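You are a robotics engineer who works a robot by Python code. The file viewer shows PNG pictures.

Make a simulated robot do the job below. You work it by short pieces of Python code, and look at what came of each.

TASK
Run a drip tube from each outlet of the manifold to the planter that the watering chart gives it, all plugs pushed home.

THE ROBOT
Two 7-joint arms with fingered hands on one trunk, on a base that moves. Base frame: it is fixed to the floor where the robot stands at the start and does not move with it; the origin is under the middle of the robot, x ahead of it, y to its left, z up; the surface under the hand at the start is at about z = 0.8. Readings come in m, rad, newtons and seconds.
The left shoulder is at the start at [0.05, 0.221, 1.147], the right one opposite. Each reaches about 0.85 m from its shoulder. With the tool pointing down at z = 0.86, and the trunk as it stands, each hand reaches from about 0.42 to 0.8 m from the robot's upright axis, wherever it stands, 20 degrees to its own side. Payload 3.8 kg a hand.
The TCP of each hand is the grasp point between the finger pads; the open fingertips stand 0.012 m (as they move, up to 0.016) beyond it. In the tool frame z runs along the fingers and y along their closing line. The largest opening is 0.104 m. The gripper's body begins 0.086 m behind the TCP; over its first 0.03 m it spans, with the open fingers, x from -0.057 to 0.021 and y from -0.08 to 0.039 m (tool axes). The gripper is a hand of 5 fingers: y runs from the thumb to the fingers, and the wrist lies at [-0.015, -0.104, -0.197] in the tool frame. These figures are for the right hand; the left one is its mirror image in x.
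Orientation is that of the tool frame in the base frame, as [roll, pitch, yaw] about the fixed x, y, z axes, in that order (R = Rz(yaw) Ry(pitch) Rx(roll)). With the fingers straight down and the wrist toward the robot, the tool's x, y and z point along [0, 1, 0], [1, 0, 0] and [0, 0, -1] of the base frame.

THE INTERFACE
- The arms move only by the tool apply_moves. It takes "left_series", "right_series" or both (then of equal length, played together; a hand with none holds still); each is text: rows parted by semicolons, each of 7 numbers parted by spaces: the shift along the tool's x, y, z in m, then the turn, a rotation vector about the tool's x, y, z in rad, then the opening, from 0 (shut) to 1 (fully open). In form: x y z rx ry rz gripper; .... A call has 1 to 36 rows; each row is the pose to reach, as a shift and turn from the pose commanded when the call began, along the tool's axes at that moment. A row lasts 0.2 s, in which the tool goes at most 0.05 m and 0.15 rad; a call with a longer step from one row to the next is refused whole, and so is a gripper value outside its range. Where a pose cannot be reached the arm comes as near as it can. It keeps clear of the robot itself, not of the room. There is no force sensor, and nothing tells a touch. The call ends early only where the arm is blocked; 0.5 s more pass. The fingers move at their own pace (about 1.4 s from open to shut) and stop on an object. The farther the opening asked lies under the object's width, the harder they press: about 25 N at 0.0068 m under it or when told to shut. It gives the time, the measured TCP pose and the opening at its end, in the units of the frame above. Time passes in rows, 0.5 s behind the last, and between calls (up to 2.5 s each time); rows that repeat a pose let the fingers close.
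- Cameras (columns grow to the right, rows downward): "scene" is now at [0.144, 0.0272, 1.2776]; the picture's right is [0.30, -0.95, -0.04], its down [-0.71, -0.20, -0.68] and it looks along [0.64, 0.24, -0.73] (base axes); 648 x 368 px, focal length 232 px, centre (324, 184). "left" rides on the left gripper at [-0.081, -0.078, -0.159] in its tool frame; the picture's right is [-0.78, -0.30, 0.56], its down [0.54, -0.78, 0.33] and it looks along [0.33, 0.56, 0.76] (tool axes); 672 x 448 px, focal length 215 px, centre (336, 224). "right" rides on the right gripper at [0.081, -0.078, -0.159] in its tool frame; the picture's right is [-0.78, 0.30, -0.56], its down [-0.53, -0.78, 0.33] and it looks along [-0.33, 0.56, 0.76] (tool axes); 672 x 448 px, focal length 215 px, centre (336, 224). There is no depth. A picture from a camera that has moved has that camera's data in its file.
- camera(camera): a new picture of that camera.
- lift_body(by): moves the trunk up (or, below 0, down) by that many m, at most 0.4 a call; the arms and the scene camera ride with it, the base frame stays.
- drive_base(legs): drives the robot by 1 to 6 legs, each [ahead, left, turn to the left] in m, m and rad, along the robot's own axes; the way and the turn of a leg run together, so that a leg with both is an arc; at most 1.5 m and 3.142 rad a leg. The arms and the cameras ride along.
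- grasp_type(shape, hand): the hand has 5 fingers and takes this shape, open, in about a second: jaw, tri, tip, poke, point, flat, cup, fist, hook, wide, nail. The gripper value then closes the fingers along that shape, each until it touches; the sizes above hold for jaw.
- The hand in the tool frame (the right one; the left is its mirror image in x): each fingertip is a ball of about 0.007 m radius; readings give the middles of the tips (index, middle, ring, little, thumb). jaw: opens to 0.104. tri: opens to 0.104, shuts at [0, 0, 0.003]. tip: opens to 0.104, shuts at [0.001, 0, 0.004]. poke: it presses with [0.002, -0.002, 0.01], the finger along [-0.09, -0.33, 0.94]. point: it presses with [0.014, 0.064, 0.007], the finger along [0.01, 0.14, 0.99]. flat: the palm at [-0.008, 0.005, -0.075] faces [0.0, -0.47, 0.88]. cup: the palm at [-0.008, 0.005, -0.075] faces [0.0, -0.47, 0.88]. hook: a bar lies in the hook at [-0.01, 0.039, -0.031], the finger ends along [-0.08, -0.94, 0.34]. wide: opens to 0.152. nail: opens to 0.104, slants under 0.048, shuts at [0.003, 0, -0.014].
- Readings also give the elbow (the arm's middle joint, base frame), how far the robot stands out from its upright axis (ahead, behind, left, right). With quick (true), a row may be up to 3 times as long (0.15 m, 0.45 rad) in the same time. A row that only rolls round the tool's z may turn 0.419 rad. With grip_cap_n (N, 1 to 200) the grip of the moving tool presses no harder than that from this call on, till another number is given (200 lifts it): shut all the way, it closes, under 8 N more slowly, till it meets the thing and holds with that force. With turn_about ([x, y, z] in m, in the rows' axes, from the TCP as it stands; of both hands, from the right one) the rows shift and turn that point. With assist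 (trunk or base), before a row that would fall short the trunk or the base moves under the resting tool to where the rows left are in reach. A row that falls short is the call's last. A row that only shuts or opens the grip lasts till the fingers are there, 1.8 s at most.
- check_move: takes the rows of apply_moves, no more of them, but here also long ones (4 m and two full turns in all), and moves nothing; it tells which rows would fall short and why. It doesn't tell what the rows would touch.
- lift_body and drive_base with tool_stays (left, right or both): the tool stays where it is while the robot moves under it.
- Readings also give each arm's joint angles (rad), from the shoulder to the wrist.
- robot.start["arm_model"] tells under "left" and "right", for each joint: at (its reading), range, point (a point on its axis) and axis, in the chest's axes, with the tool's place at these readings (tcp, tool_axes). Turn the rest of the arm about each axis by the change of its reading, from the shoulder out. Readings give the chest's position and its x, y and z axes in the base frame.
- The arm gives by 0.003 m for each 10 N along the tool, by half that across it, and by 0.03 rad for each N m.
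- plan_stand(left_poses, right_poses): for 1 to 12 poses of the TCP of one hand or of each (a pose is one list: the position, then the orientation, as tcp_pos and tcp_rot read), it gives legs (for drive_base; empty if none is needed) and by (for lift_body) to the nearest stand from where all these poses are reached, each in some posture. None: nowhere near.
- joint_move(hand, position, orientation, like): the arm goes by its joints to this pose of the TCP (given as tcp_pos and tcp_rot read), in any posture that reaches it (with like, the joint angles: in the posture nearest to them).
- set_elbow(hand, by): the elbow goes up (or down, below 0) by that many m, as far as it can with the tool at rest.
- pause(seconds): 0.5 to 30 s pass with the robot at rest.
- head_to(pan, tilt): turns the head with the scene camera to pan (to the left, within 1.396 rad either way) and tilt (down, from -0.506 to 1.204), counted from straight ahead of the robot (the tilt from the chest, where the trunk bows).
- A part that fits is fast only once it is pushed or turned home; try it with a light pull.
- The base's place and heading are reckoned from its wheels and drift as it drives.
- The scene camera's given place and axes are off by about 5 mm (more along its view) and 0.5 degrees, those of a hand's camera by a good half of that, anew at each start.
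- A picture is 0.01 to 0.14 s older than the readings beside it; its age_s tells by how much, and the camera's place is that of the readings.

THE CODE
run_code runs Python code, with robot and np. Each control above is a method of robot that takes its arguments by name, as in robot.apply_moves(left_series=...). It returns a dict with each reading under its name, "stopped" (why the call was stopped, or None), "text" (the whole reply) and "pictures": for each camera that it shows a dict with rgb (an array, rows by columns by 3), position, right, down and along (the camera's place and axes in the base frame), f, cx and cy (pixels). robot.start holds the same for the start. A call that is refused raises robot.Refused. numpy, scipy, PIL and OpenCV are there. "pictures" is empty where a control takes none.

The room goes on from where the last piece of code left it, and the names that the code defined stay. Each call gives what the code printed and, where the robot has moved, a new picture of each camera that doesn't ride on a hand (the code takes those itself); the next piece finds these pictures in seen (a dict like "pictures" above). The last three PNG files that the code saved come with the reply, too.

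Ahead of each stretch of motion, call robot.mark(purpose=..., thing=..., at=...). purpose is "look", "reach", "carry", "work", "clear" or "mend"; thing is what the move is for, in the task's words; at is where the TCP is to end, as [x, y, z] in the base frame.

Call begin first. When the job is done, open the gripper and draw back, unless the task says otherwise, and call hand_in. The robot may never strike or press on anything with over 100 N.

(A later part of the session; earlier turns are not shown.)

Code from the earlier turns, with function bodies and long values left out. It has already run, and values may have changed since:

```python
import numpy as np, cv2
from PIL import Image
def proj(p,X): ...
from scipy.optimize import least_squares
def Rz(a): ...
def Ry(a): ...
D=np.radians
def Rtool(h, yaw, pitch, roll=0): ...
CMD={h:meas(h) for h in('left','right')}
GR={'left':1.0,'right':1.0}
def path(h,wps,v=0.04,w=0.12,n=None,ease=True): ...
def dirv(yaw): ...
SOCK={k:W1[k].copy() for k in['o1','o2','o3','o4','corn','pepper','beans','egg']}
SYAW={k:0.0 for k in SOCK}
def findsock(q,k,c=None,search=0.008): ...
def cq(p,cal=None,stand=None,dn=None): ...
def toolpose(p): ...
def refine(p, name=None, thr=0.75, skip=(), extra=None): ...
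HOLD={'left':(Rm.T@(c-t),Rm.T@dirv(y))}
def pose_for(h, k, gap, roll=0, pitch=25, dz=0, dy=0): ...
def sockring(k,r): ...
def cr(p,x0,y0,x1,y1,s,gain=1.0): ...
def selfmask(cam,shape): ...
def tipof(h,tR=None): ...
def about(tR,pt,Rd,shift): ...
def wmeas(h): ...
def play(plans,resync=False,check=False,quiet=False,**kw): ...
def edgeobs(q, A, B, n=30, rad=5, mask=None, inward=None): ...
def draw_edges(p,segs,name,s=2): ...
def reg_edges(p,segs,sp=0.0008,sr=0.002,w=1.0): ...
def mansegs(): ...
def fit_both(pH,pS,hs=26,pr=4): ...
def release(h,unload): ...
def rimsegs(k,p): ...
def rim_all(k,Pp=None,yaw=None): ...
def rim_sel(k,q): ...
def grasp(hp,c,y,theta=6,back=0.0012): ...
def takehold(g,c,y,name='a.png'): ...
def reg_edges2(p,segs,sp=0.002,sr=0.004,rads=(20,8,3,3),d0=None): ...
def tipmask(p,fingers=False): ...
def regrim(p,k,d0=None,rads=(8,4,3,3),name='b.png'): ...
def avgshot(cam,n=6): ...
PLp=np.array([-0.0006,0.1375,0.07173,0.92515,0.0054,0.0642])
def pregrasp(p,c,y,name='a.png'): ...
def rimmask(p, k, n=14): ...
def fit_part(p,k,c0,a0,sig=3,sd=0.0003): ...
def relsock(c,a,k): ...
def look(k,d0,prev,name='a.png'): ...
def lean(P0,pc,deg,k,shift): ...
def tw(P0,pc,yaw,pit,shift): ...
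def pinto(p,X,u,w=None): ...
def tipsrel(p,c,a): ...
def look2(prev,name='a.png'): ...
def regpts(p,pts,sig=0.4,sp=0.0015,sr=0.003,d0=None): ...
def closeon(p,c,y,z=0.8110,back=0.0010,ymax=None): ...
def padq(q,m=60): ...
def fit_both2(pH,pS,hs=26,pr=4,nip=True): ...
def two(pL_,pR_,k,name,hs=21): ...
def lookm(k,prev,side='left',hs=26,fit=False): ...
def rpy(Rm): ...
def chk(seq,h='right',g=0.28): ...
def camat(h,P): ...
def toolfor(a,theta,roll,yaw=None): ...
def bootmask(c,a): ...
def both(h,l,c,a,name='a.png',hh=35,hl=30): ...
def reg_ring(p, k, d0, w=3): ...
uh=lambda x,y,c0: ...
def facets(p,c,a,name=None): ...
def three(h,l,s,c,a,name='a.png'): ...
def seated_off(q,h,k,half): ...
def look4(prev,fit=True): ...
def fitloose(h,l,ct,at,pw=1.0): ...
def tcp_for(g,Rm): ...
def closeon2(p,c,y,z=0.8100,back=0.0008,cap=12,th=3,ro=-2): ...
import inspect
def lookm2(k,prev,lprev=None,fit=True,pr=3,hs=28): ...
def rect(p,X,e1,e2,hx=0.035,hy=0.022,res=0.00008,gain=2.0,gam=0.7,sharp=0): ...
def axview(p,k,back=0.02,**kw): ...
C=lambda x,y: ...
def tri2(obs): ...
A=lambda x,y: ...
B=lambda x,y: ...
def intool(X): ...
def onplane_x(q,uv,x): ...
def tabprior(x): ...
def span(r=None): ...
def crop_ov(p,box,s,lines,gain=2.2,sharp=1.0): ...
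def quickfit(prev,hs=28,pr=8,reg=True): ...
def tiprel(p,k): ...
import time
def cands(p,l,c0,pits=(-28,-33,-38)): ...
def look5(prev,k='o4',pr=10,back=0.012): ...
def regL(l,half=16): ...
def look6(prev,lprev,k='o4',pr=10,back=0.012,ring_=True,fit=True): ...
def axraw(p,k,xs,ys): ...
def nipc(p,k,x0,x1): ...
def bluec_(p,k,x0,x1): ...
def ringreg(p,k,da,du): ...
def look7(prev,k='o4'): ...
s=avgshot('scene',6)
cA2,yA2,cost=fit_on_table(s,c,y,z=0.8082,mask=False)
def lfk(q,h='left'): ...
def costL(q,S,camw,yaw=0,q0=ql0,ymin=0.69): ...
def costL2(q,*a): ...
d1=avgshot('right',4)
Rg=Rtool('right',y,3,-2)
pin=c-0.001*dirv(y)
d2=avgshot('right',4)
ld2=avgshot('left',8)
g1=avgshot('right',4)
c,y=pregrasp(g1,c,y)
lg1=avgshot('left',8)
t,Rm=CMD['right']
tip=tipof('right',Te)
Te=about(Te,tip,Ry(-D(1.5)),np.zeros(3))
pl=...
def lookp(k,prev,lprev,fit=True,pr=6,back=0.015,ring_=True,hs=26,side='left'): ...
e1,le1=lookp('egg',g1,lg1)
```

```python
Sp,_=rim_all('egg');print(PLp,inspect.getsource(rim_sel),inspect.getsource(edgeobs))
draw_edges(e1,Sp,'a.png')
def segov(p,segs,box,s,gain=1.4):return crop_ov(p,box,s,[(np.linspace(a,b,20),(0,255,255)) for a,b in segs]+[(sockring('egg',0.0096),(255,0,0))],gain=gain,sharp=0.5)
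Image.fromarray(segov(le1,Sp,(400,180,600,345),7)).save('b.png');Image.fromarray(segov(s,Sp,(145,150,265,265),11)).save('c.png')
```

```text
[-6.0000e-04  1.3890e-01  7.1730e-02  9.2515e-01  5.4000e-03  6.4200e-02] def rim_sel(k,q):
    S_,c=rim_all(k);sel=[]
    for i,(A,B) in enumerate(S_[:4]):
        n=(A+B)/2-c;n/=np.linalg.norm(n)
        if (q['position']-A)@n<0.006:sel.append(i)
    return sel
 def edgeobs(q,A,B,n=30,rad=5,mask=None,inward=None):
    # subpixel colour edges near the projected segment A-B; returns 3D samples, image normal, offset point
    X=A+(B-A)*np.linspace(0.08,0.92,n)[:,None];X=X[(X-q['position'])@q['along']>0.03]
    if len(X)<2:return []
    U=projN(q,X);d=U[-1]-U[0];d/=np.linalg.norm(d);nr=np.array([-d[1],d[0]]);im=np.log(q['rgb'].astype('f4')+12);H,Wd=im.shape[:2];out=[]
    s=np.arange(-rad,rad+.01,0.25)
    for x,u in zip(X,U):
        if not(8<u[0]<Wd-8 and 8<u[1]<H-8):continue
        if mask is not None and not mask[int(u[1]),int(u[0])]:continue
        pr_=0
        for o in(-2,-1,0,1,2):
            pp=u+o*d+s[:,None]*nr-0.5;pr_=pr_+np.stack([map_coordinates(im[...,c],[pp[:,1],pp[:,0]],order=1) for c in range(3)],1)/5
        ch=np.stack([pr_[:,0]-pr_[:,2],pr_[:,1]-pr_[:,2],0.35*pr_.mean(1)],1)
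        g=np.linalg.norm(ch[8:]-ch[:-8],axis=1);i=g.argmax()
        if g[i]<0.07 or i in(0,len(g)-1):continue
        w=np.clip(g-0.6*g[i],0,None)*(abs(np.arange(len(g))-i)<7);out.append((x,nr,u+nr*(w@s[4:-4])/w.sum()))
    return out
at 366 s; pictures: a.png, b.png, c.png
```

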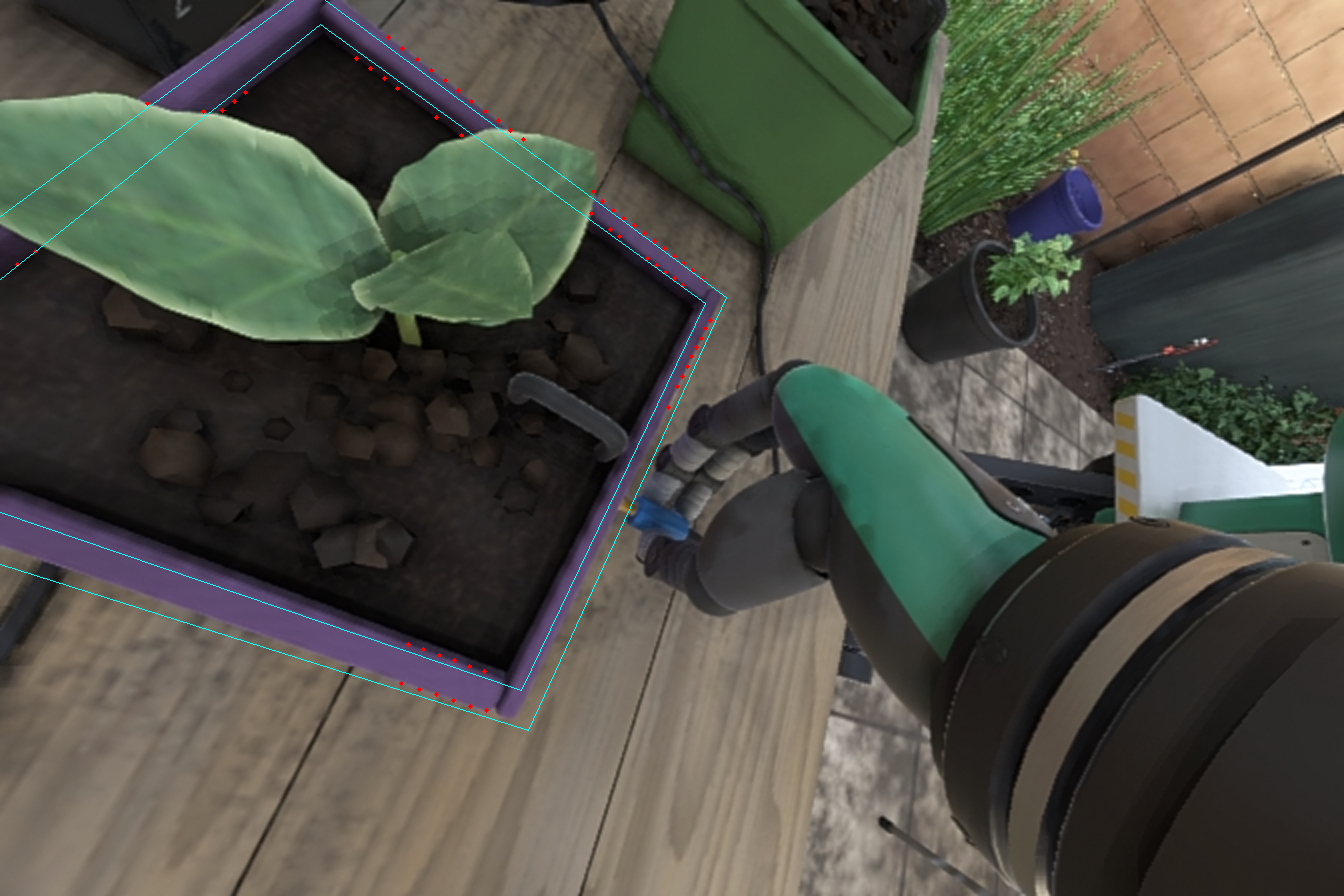

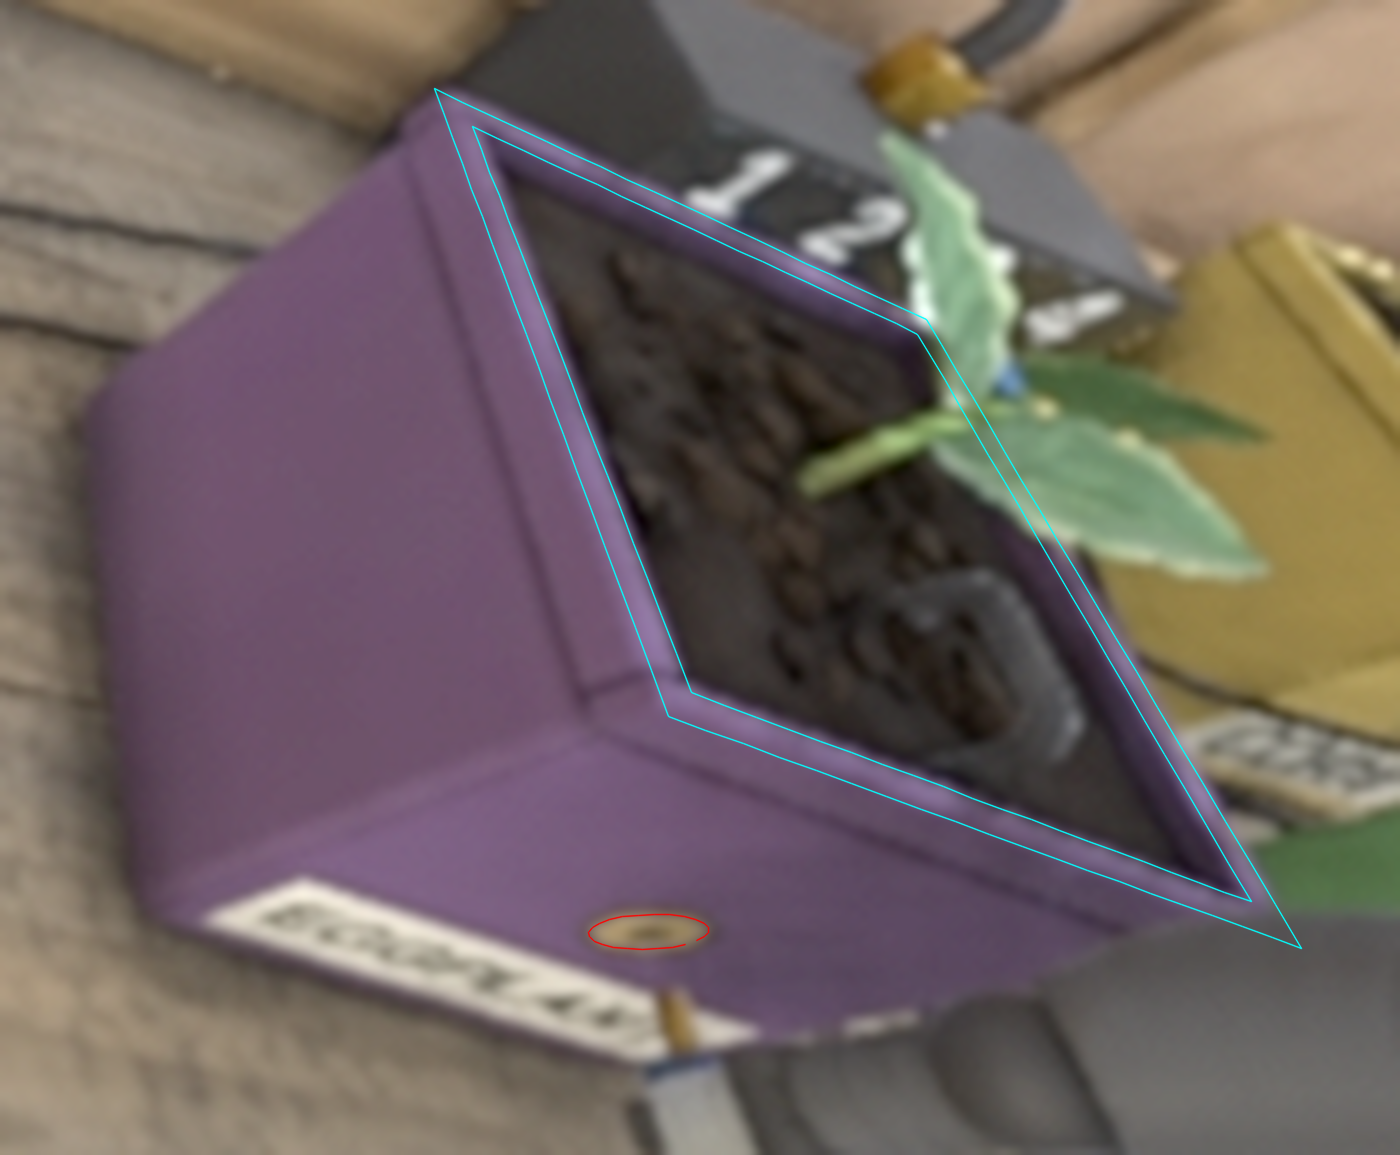

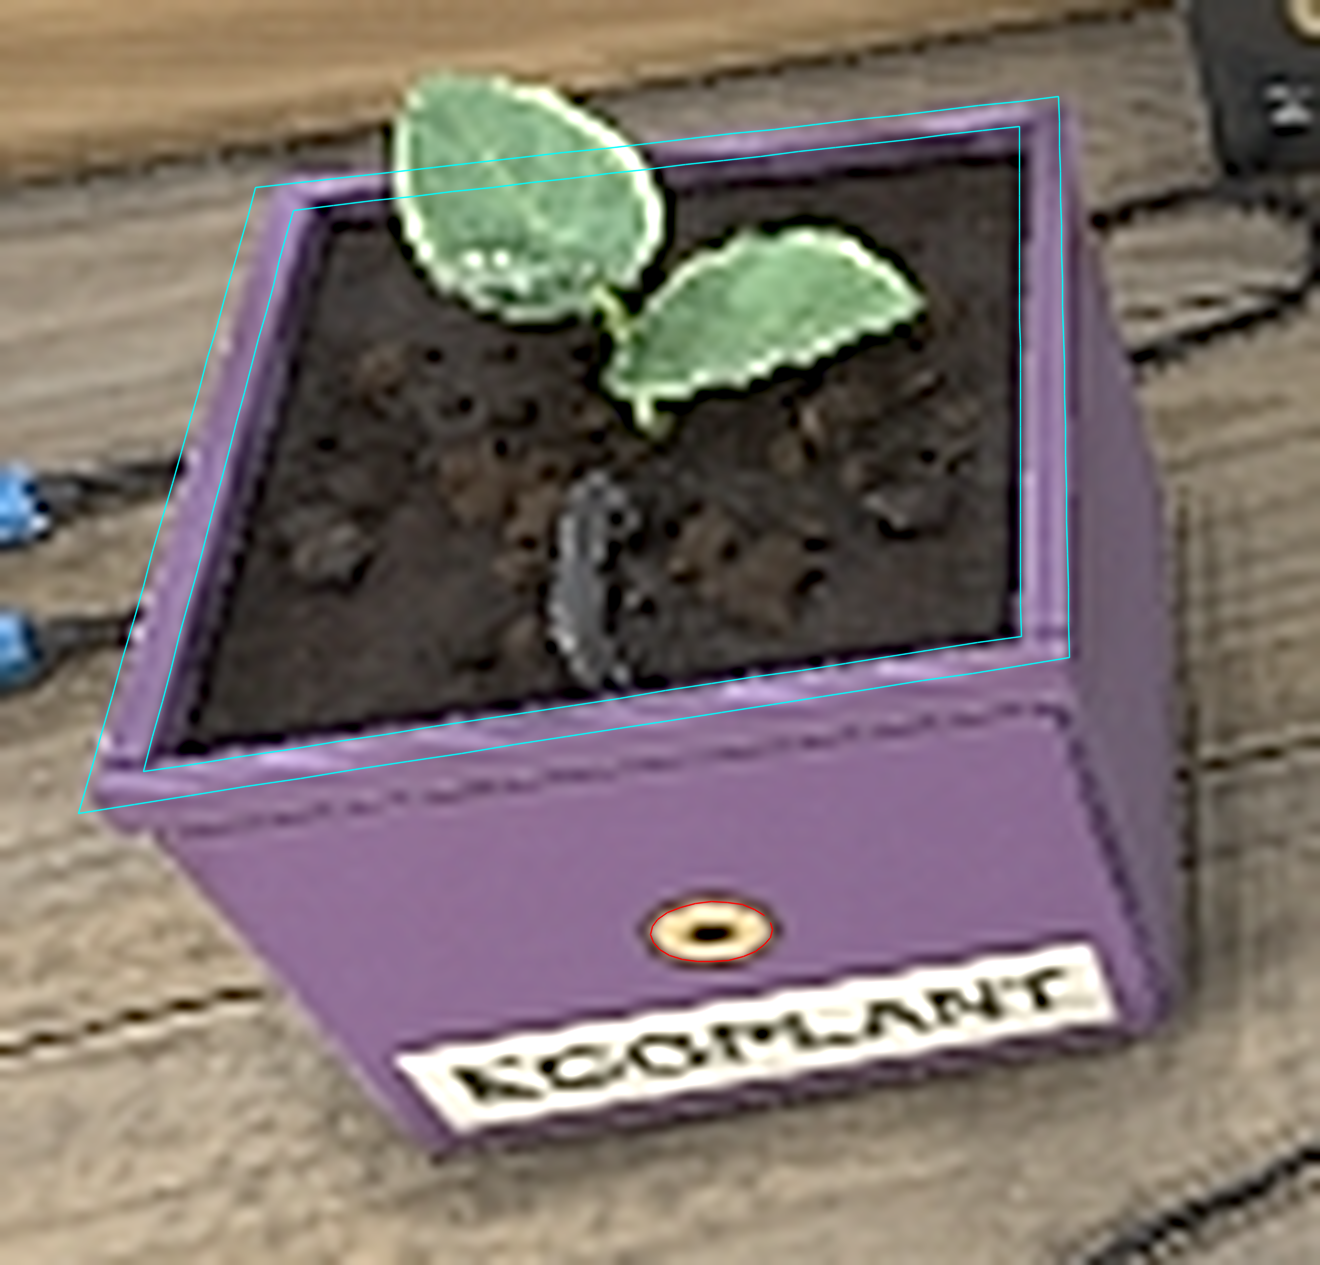

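```python
Sp,_=rim_all('egg')
regpts(e1,[(Sp[3][0],(514/2,717/2)),(Sp[0][0],(722/2,290/2))],sig=0.5,sp=0.003,sr=0.003)
def jointrim(k,views,free=True,rads=(5,3,3),yaw0=None):
    # views: (picture, segments, free pose?)
    x=np.r_[SYAW[k] if yaw0 is None else yaw0,PLp[2],views[0][0]['dn']]
    for rad in rads:
        P=PLp.copy();P[2]=x[1];S_,_=rim_all(k,P,x[0]);E=[]
        for vi,(p,segs) in enumerate(views):
            q=cq(p,dn=x[2:] if vi==0 else p['dn']);mk=selfmask(p['cam'],p['rgb'].shape[:2]) if p['cam']!='scene' else None
            for si in segs:
                A_,B_=S_[si]
                for X,nr,u in edgeobs(q,A_,B_,rad=rad if vi==0 else 3,mask=mk,n=50):E.append((vi,si,(X-A_)@(B_-A_)/((B_-A_)@(B_-A_)),nr,u))
        def f(x):
            P=PLp.copy();P[2]=x[1];S_,_=rim_all(k,P,x[0]);qs_=[cq(p,dn=x[2:] if vi==0 else p['dn']) for vi,(p,_) in enumerate(views)]
            return np.r_[[(proj(qs_[vi],S_[si][0]+s_*(S_[si][1]-S_[si][0]))-u)@nr for vi,si,s_,nr,u in E],x[2:]/np.array([.002]*3+[.003]*3),(x[1]-PLp[2])/0.0005]
        so=least_squares(f,x,x_scale=[1,.001]+[.001]*6,loss='cauchy');x=so.x
        r=so.fun[:len(E)];print(rad,x[:2].round(4),(x[2:]*1000).round(1),{(vi,si):(sum(1 for e in E if e[:2]==(vi,si)),round(float(np.median([r[i] for i,e in enumerate(E) if e[:2]==(vi,si)])),2)) for vi,si in sorted(set(e[:2] for e in E))})
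    return x
x=jointrim('egg',[(e1,[0,1,2,3]),(s,[1,2]),(le1,[0,1])])
P=PLp.copy();P[2]=x[1];S2,_=rim_all('egg',P,x[0]);e1['dn']=x[2:];draw_edges(e1,S2[:4],'a.png');print(toolpose(e1)[0])
```

```text
dn [ 2.8  3.2  0.5  0.9 -1.7 -6.7] [ 0.63  0.31 -0.86 -0.38]
5 [-5.8306  0.0717] [ 1.9  2.2  0.4 -0.2  1.4  2.7] {(0, 0): (38, 0.06), (0, 1): (3, -0.34), (0, 2): (36, 0.01), (0, 3): (31, -0.05), (1, 1): (31, 0.08), (1, 2): (50, 0.03), (2, 0): (30, -0.86), (2, 1): (48, -1.16)}
3 [-6.009   0.0718] [ 1.9  2.2  0.3 -0.9  1.8  5.9] {(0, 0): (40, 0.1), (0, 1): (15, -0.07), (0, 2): (36, 0.03), (0, 3): (30, -0.06), (1, 1): (30, 0.06), (1, 2): (50, -0.0), (2, 0): (30, -0.82), (2, 1): (47, -1.17)}
3 [-6.0124  0.0718] [ 1.9  2.2  0.3 -0.9  1.8  6. ] {(0, 0): (40, 0.1), (0, 1): (15, -0.08), (0, 2): (36, 0.02), (0, 3): (30, -0.06), (1, 1): (30, 0.09), (1, 2): (50, -0.01), (2, 0): (31, -0.83), (2, 1): (46, -1.17)}
[0.50521532 0.52234468 0.86767675]
at 366 s; pictures: a.png
```

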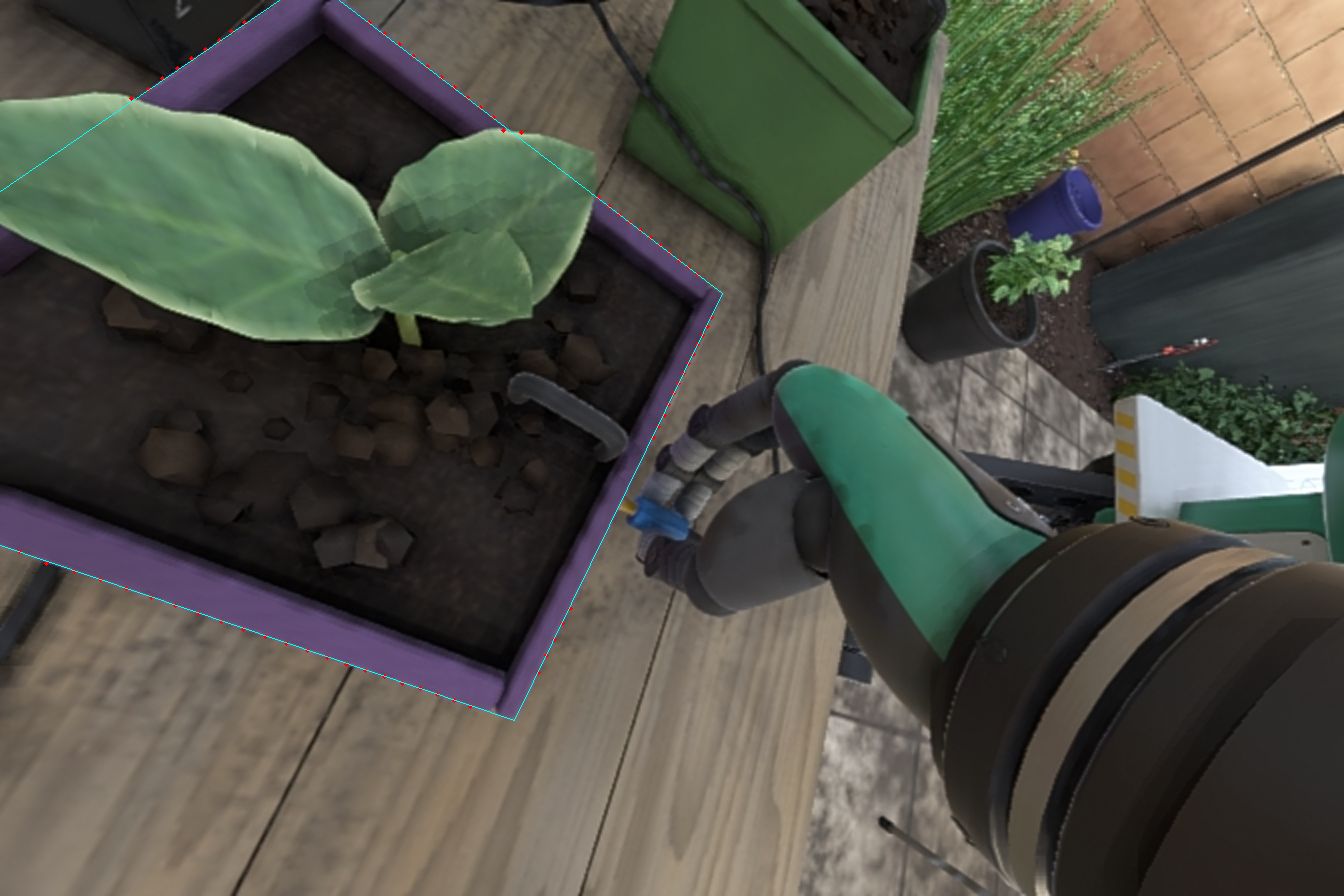

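```python
SYAW['egg']=-6.0
def lookp2(k,p,l,fit=True,pr=6,back=0.015,hs=26,prev=None):
    if fit:fit_both2(p,l,hs=hs,pr=pr)
    print('fit',tiprel(p,k).round(1),'span',round(span(),4),'tcp',toolpose(p)[0].round(4))
    if prev is not None:Image.fromarray(np.hstack([cr(x,290,228,360,288,10,1.5) for x in (prev,p)])).save('c.png')
    Image.fromarray(np.vstack([axview(l,k,back=back,sharp=1.0,gain=1.7,hx=0.032,hy=0.016,res=0.00005),axview(p,k,back=back,gain=1.4,hx=0.032,hy=0.016,res=0.00005)])).save('b.png')
lookp2('egg',e1,le1);two(e1,le1,'egg','a.png',hs=26)
print('right nip',nipc(e1,'egg',-23,-18),'blue',bluec_(e1,'egg',-29,-26),'left nip',nipc(le1,'egg',-19,-13))
```

```text
hold [ 0.0005 -0.0007  0.0036] [ 0.996 -0.037  0.084] cost 117.6
fit [-12.5   0.5   0.8   1.3  -0.4] span 0.025 tcp [0.5052 0.5223 0.8677]
left perp [-0.059 -0.557  0.828]
right perp [-0.103 -0.975  0.196]
tip rel socket mm: along -12.5 left 0.5 up 0.8 yaw 1.3 pitch -0.4
right nip 0.13727987975415049 blue 1.4366892579816346 left nip -0.19844870103630297
at 366 s; pictures: b.png, a.png
```

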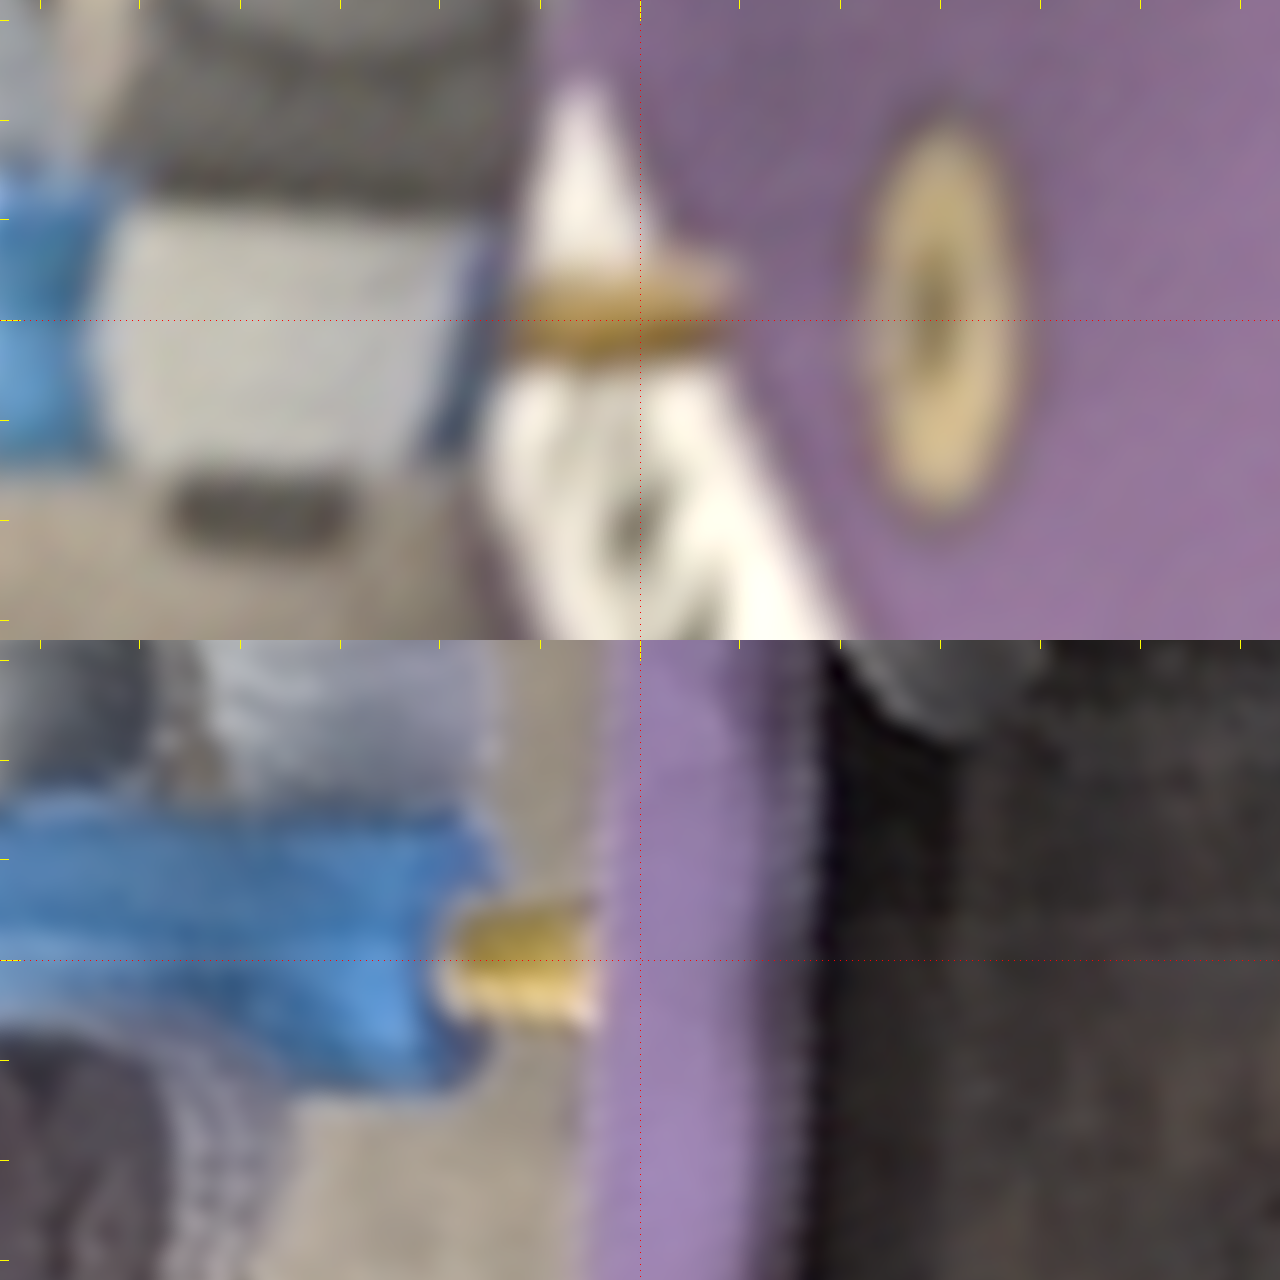

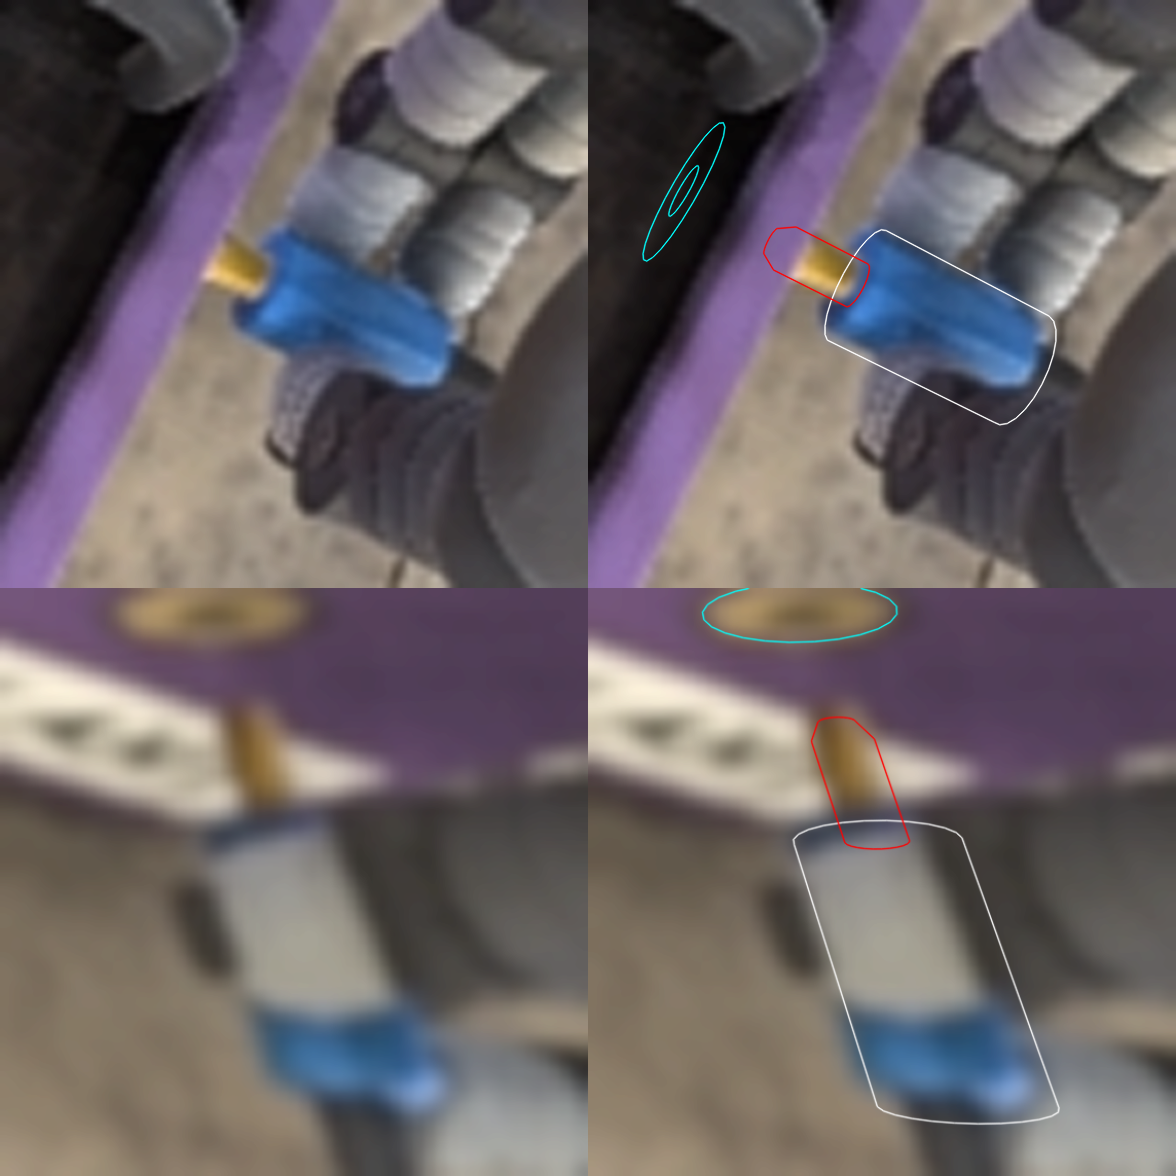

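```python
def lookE(k,prev,lprev,segs=(0,2,3),fit=True,back=0.012,side='left',lring=False):
    p=avgshot('right',2);p=avgshot('right',4);l=avgshot(side,12);l['dn']=lprev['dn'].copy()
    S_,_=rim_all(k);reg_edges2(p,[S_[i] for i in segs],rads=(6,3,3),d0=prev['dn'].copy(),sp=0.002,sr=0.004)
    lookp2(k,p,l,fit=fit,back=back,prev=prev);return p,l
def adv(k,steps,g=None,**kw):
    t,Rm=CMD['right'];B_=Rz(D(SYAW[k]));g=GR['right'] if g is None else g
    return play({'right':[(t+B_@np.array(d)*1e-3,Rm,g) for d in steps]},**kw)
robot.mark(purpose='work',thing='plug into the eggplant planter',at=(CMD['right'][0]+dirv(-6)*0.019).tolist())
adv('egg',[(2,-0.1,-0.3),(5.5,-0.3,-0.6),(8.5,-0.3,-0.7)]);time.sleep(3)
e2,le2=lookE('egg',e1,le1)
```

```text
right 3 rows; err mm [ 2.2 -1.7  0.5] deg [-0.18  0.34 -0.03]
right t 366.5 stopped None pos [0.5198 0.5252 0.8648] gap 0.0149 elbow [0.4575, 0.2609, 1.1354] q [1.689, -0.023, -1.731, 1.504, -1.606, 1.815, 0.108]
   tips [[0.0097, 0.0122, 0.0039], [-0.0096, 0.014, 0.0027], [-0.0255, -0.0056, -0.0626], [-0.0355, -0.0061, -0.0674], [0.001, -0.0128, 0.0022]] chest [0.126, 0.442, 1.1497] base [0.1126, 0.4406, 0.006]
6 edges 116 med 0.12 dn [ 2.1  0.7 -0.4 -1.5 -0.   8.1]
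3 edges 111 med 0.09 dn [ 2.1  0.7 -0.4 -1.1  0.2  8.4]
3 edges 111 med 0.08 dn [ 2.1  0.7 -0.4 -1.2  0.2  8.4]
hold [0.0012 0.0001 0.0043] [ 0.997 -0.055  0.058] cost 214.4
fit [-1.7 -0.5 -1.7  2.1  1.3] span 0.025 tcp [0.5151 0.5206 0.8653]
left perp [-0.059 -0.557  0.828]
right perp [-0.102 -0.975  0.197]
at 367 s; pictures: scene, c.png, b.png
```

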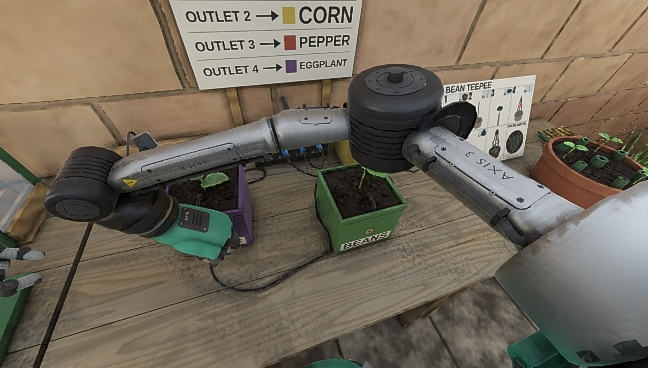

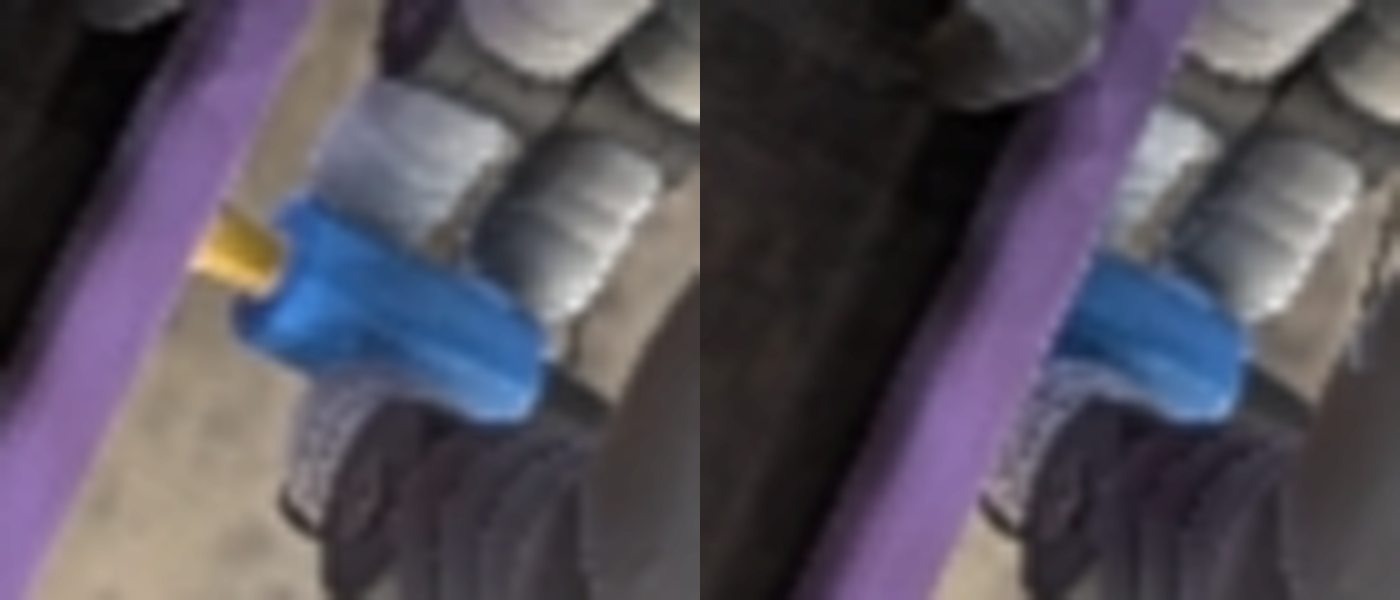

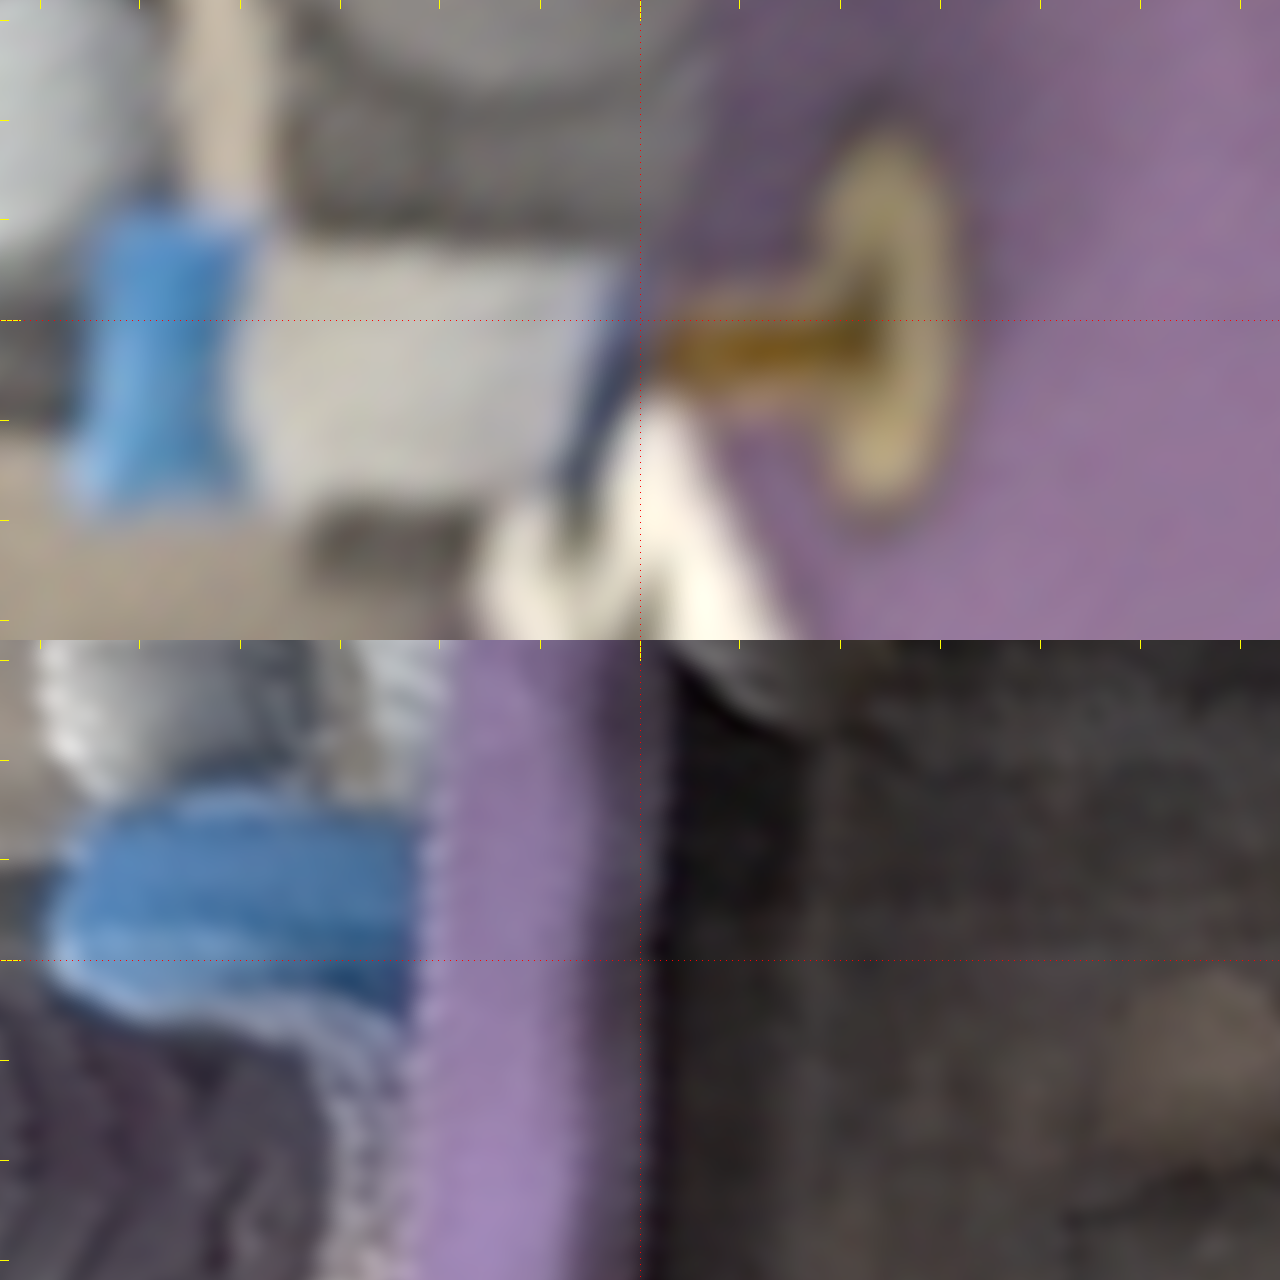

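```python
adv('egg',[(-0.3,0.3,1.7),(0.3,0.3,1.9),(2,0.3,1.8),(3.8,0.3,1.7)]);time.sleep(3)
e3,le3=lookE('egg',e2,le2,fit=False)
```

```text
right 4 rows; err mm [ 2.8 -1.7  0.2] deg [-0.18  0.34 -0.03]
right t 367.6 stopped None pos [0.5242 0.5251 0.8662] gap 0.0148 elbow [0.4568, 0.2586, 1.1336] q [1.693, -0.021, -1.728, 1.496, -1.606, 1.817, 0.098]
   tips [[0.0097, 0.0122, 0.0039], [-0.0096, 0.014, 0.0027], [-0.0255, -0.0056, -0.0626], [-0.0355, -0.0061, -0.0674], [-0.0005, -0.0131, 0.0022]] chest [0.1258, 0.442, 1.1497] base [0.1126, 0.4406, 0.006]
6 edges 110 med 0.09 dn [ 1.5  1.9 -0.3 -2.7  1.2  4.5]
3 edges 112 med 0.07 dn [ 1.6  2.1 -0.2 -1.8  0.7  4.5]
3 edges 112 med 0.07 dn [ 1.6  2.1 -0.2 -1.8  0.7  4.5]
fit [ 1.5 -0.7  0.8  2.2  1.3] span 0.0253 tcp [0.5183 0.52   0.8678]
left perp [-0.059 -0.558  0.828]
right perp [-0.103 -0.976  0.192]
at 368 s; pictures: scene, c.png, b.png
```

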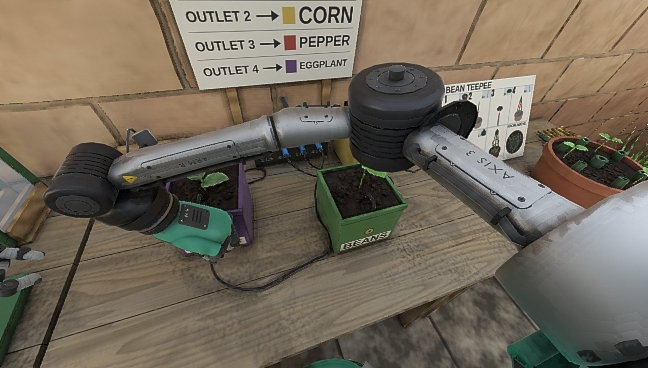

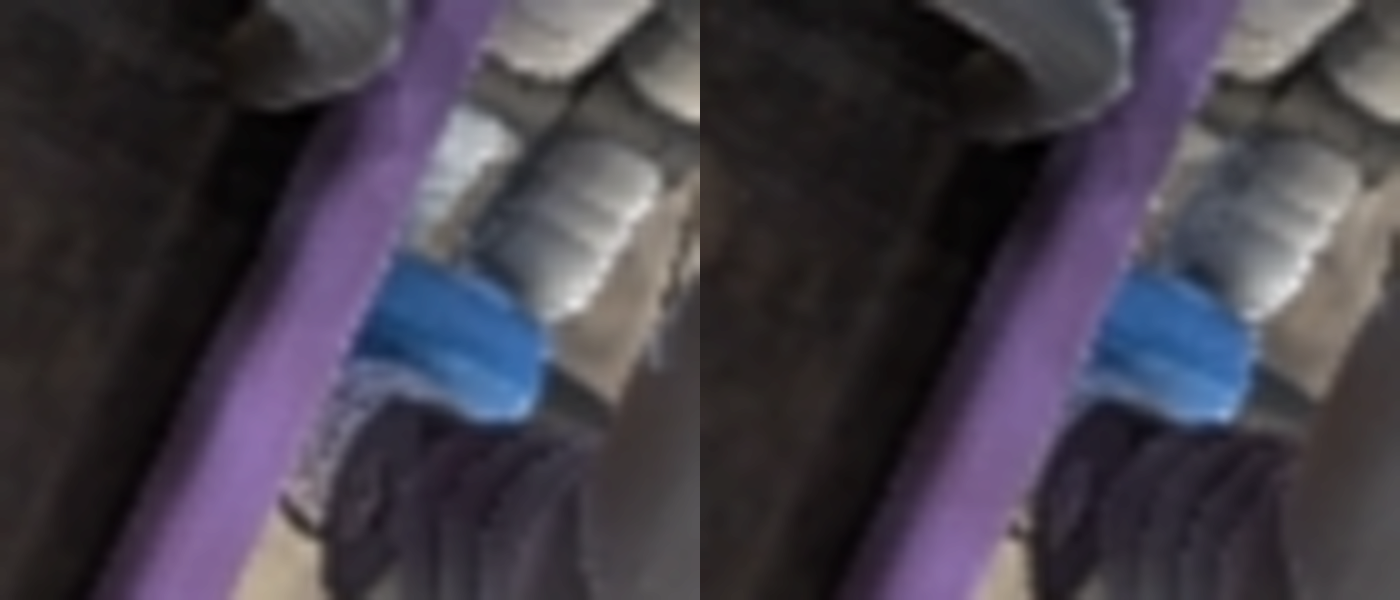

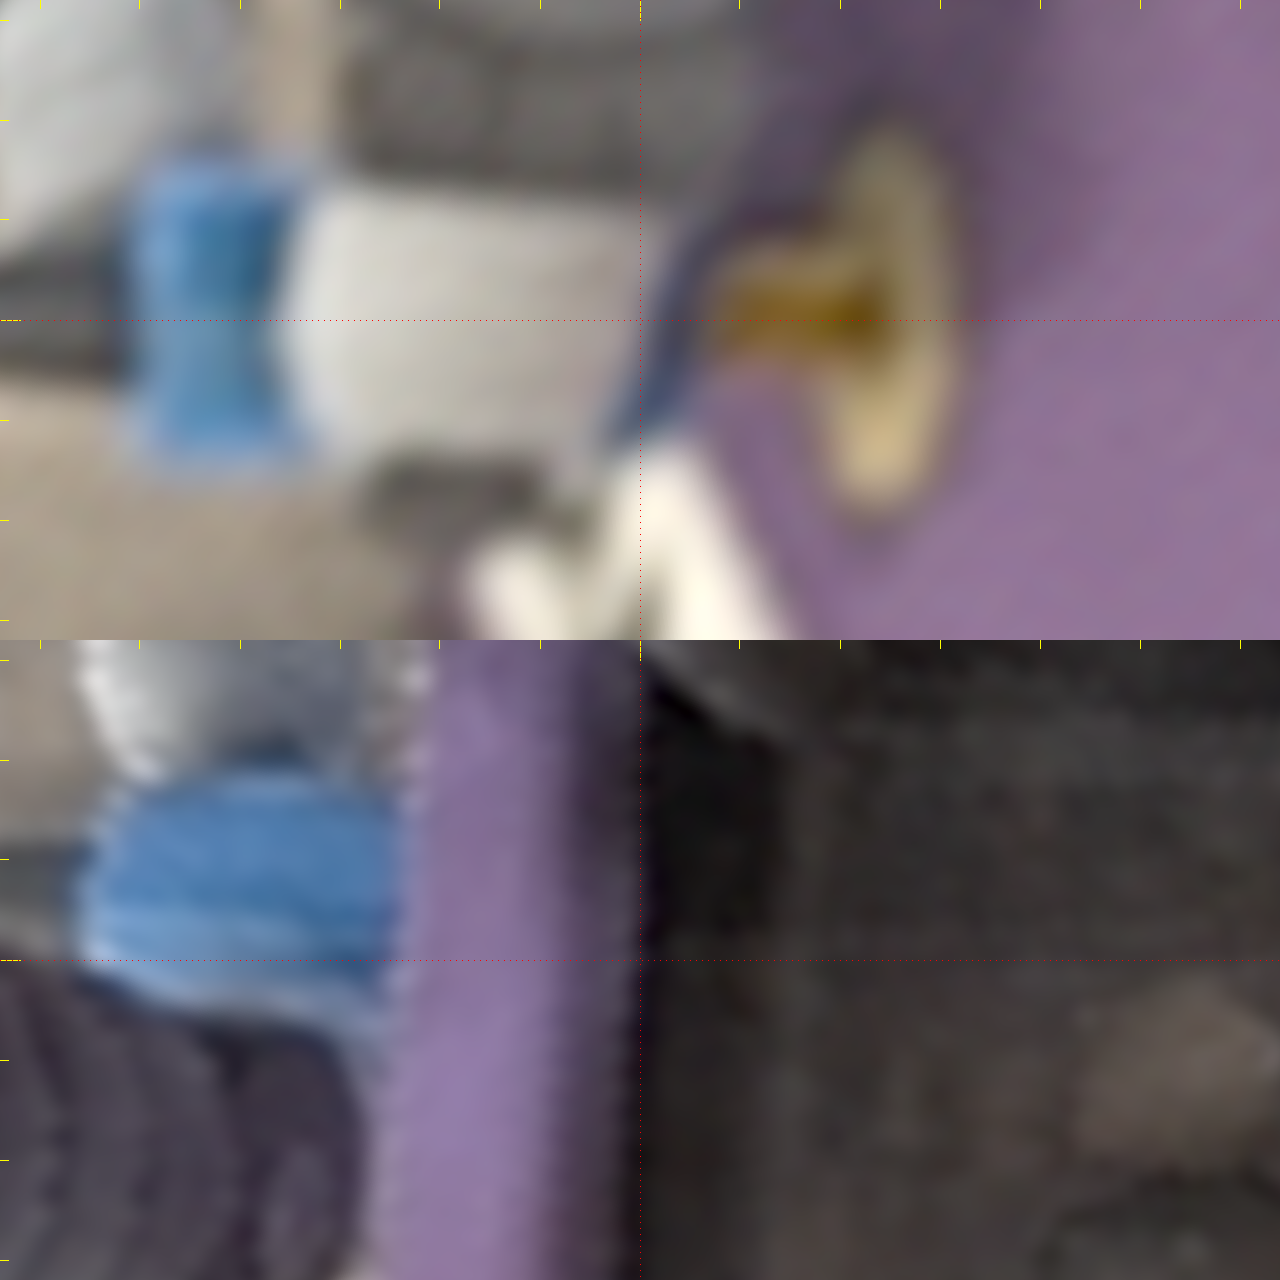

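```python
adv('egg',[(1.2,0.6,-0.3),(2.6,1.0,-0.5),(4,1.2,-0.5)]);time.sleep(3)
e4,le4=lookE('egg',e3,le3,fit=False)
```

```text
right 3 rows; err mm [ 0.6 -3.1  0.8] deg [-0.23  0.35 -0.03]
right t 368.5 stopped None pos [0.5261 0.5245 0.8663] gap 0.0148 elbow [0.4579, 0.2584, 1.133] q [1.693, -0.028, -1.73, 1.478, -1.606, 1.817, 0.086]
   tips [[0.0097, 0.0122, 0.0039], [-0.0096, 0.014, 0.0027], [-0.0255, -0.0056, -0.0626], [-0.0355, -0.0061, -0.0674], [-0.0005, -0.0131, 0.0022]] chest [0.1253, 0.4419, 1.1497] base [0.1126, 0.4406, 0.006]
6 edges 65 med 0.17 dn [ 2.1  0.2 -0.2 -0.2 -0.8  5. ]
3 edges 108 med 0.07 dn [ 2.1  0.   0.1 -0.3 -0.1  4.9]
3 edges 109 med 0.08 dn [ 2.1  0.   0.1 -0.5  0.2  5.3]
fit [4.4 0.7 0.6 2.2 1.3] span 0.0253 tcp [0.5214 0.5211 0.8676]
left perp [-0.059 -0.558  0.828]
right perp [-0.102 -0.974  0.2  ]
at 369 s; pictures: scene, c.png, b.png
```

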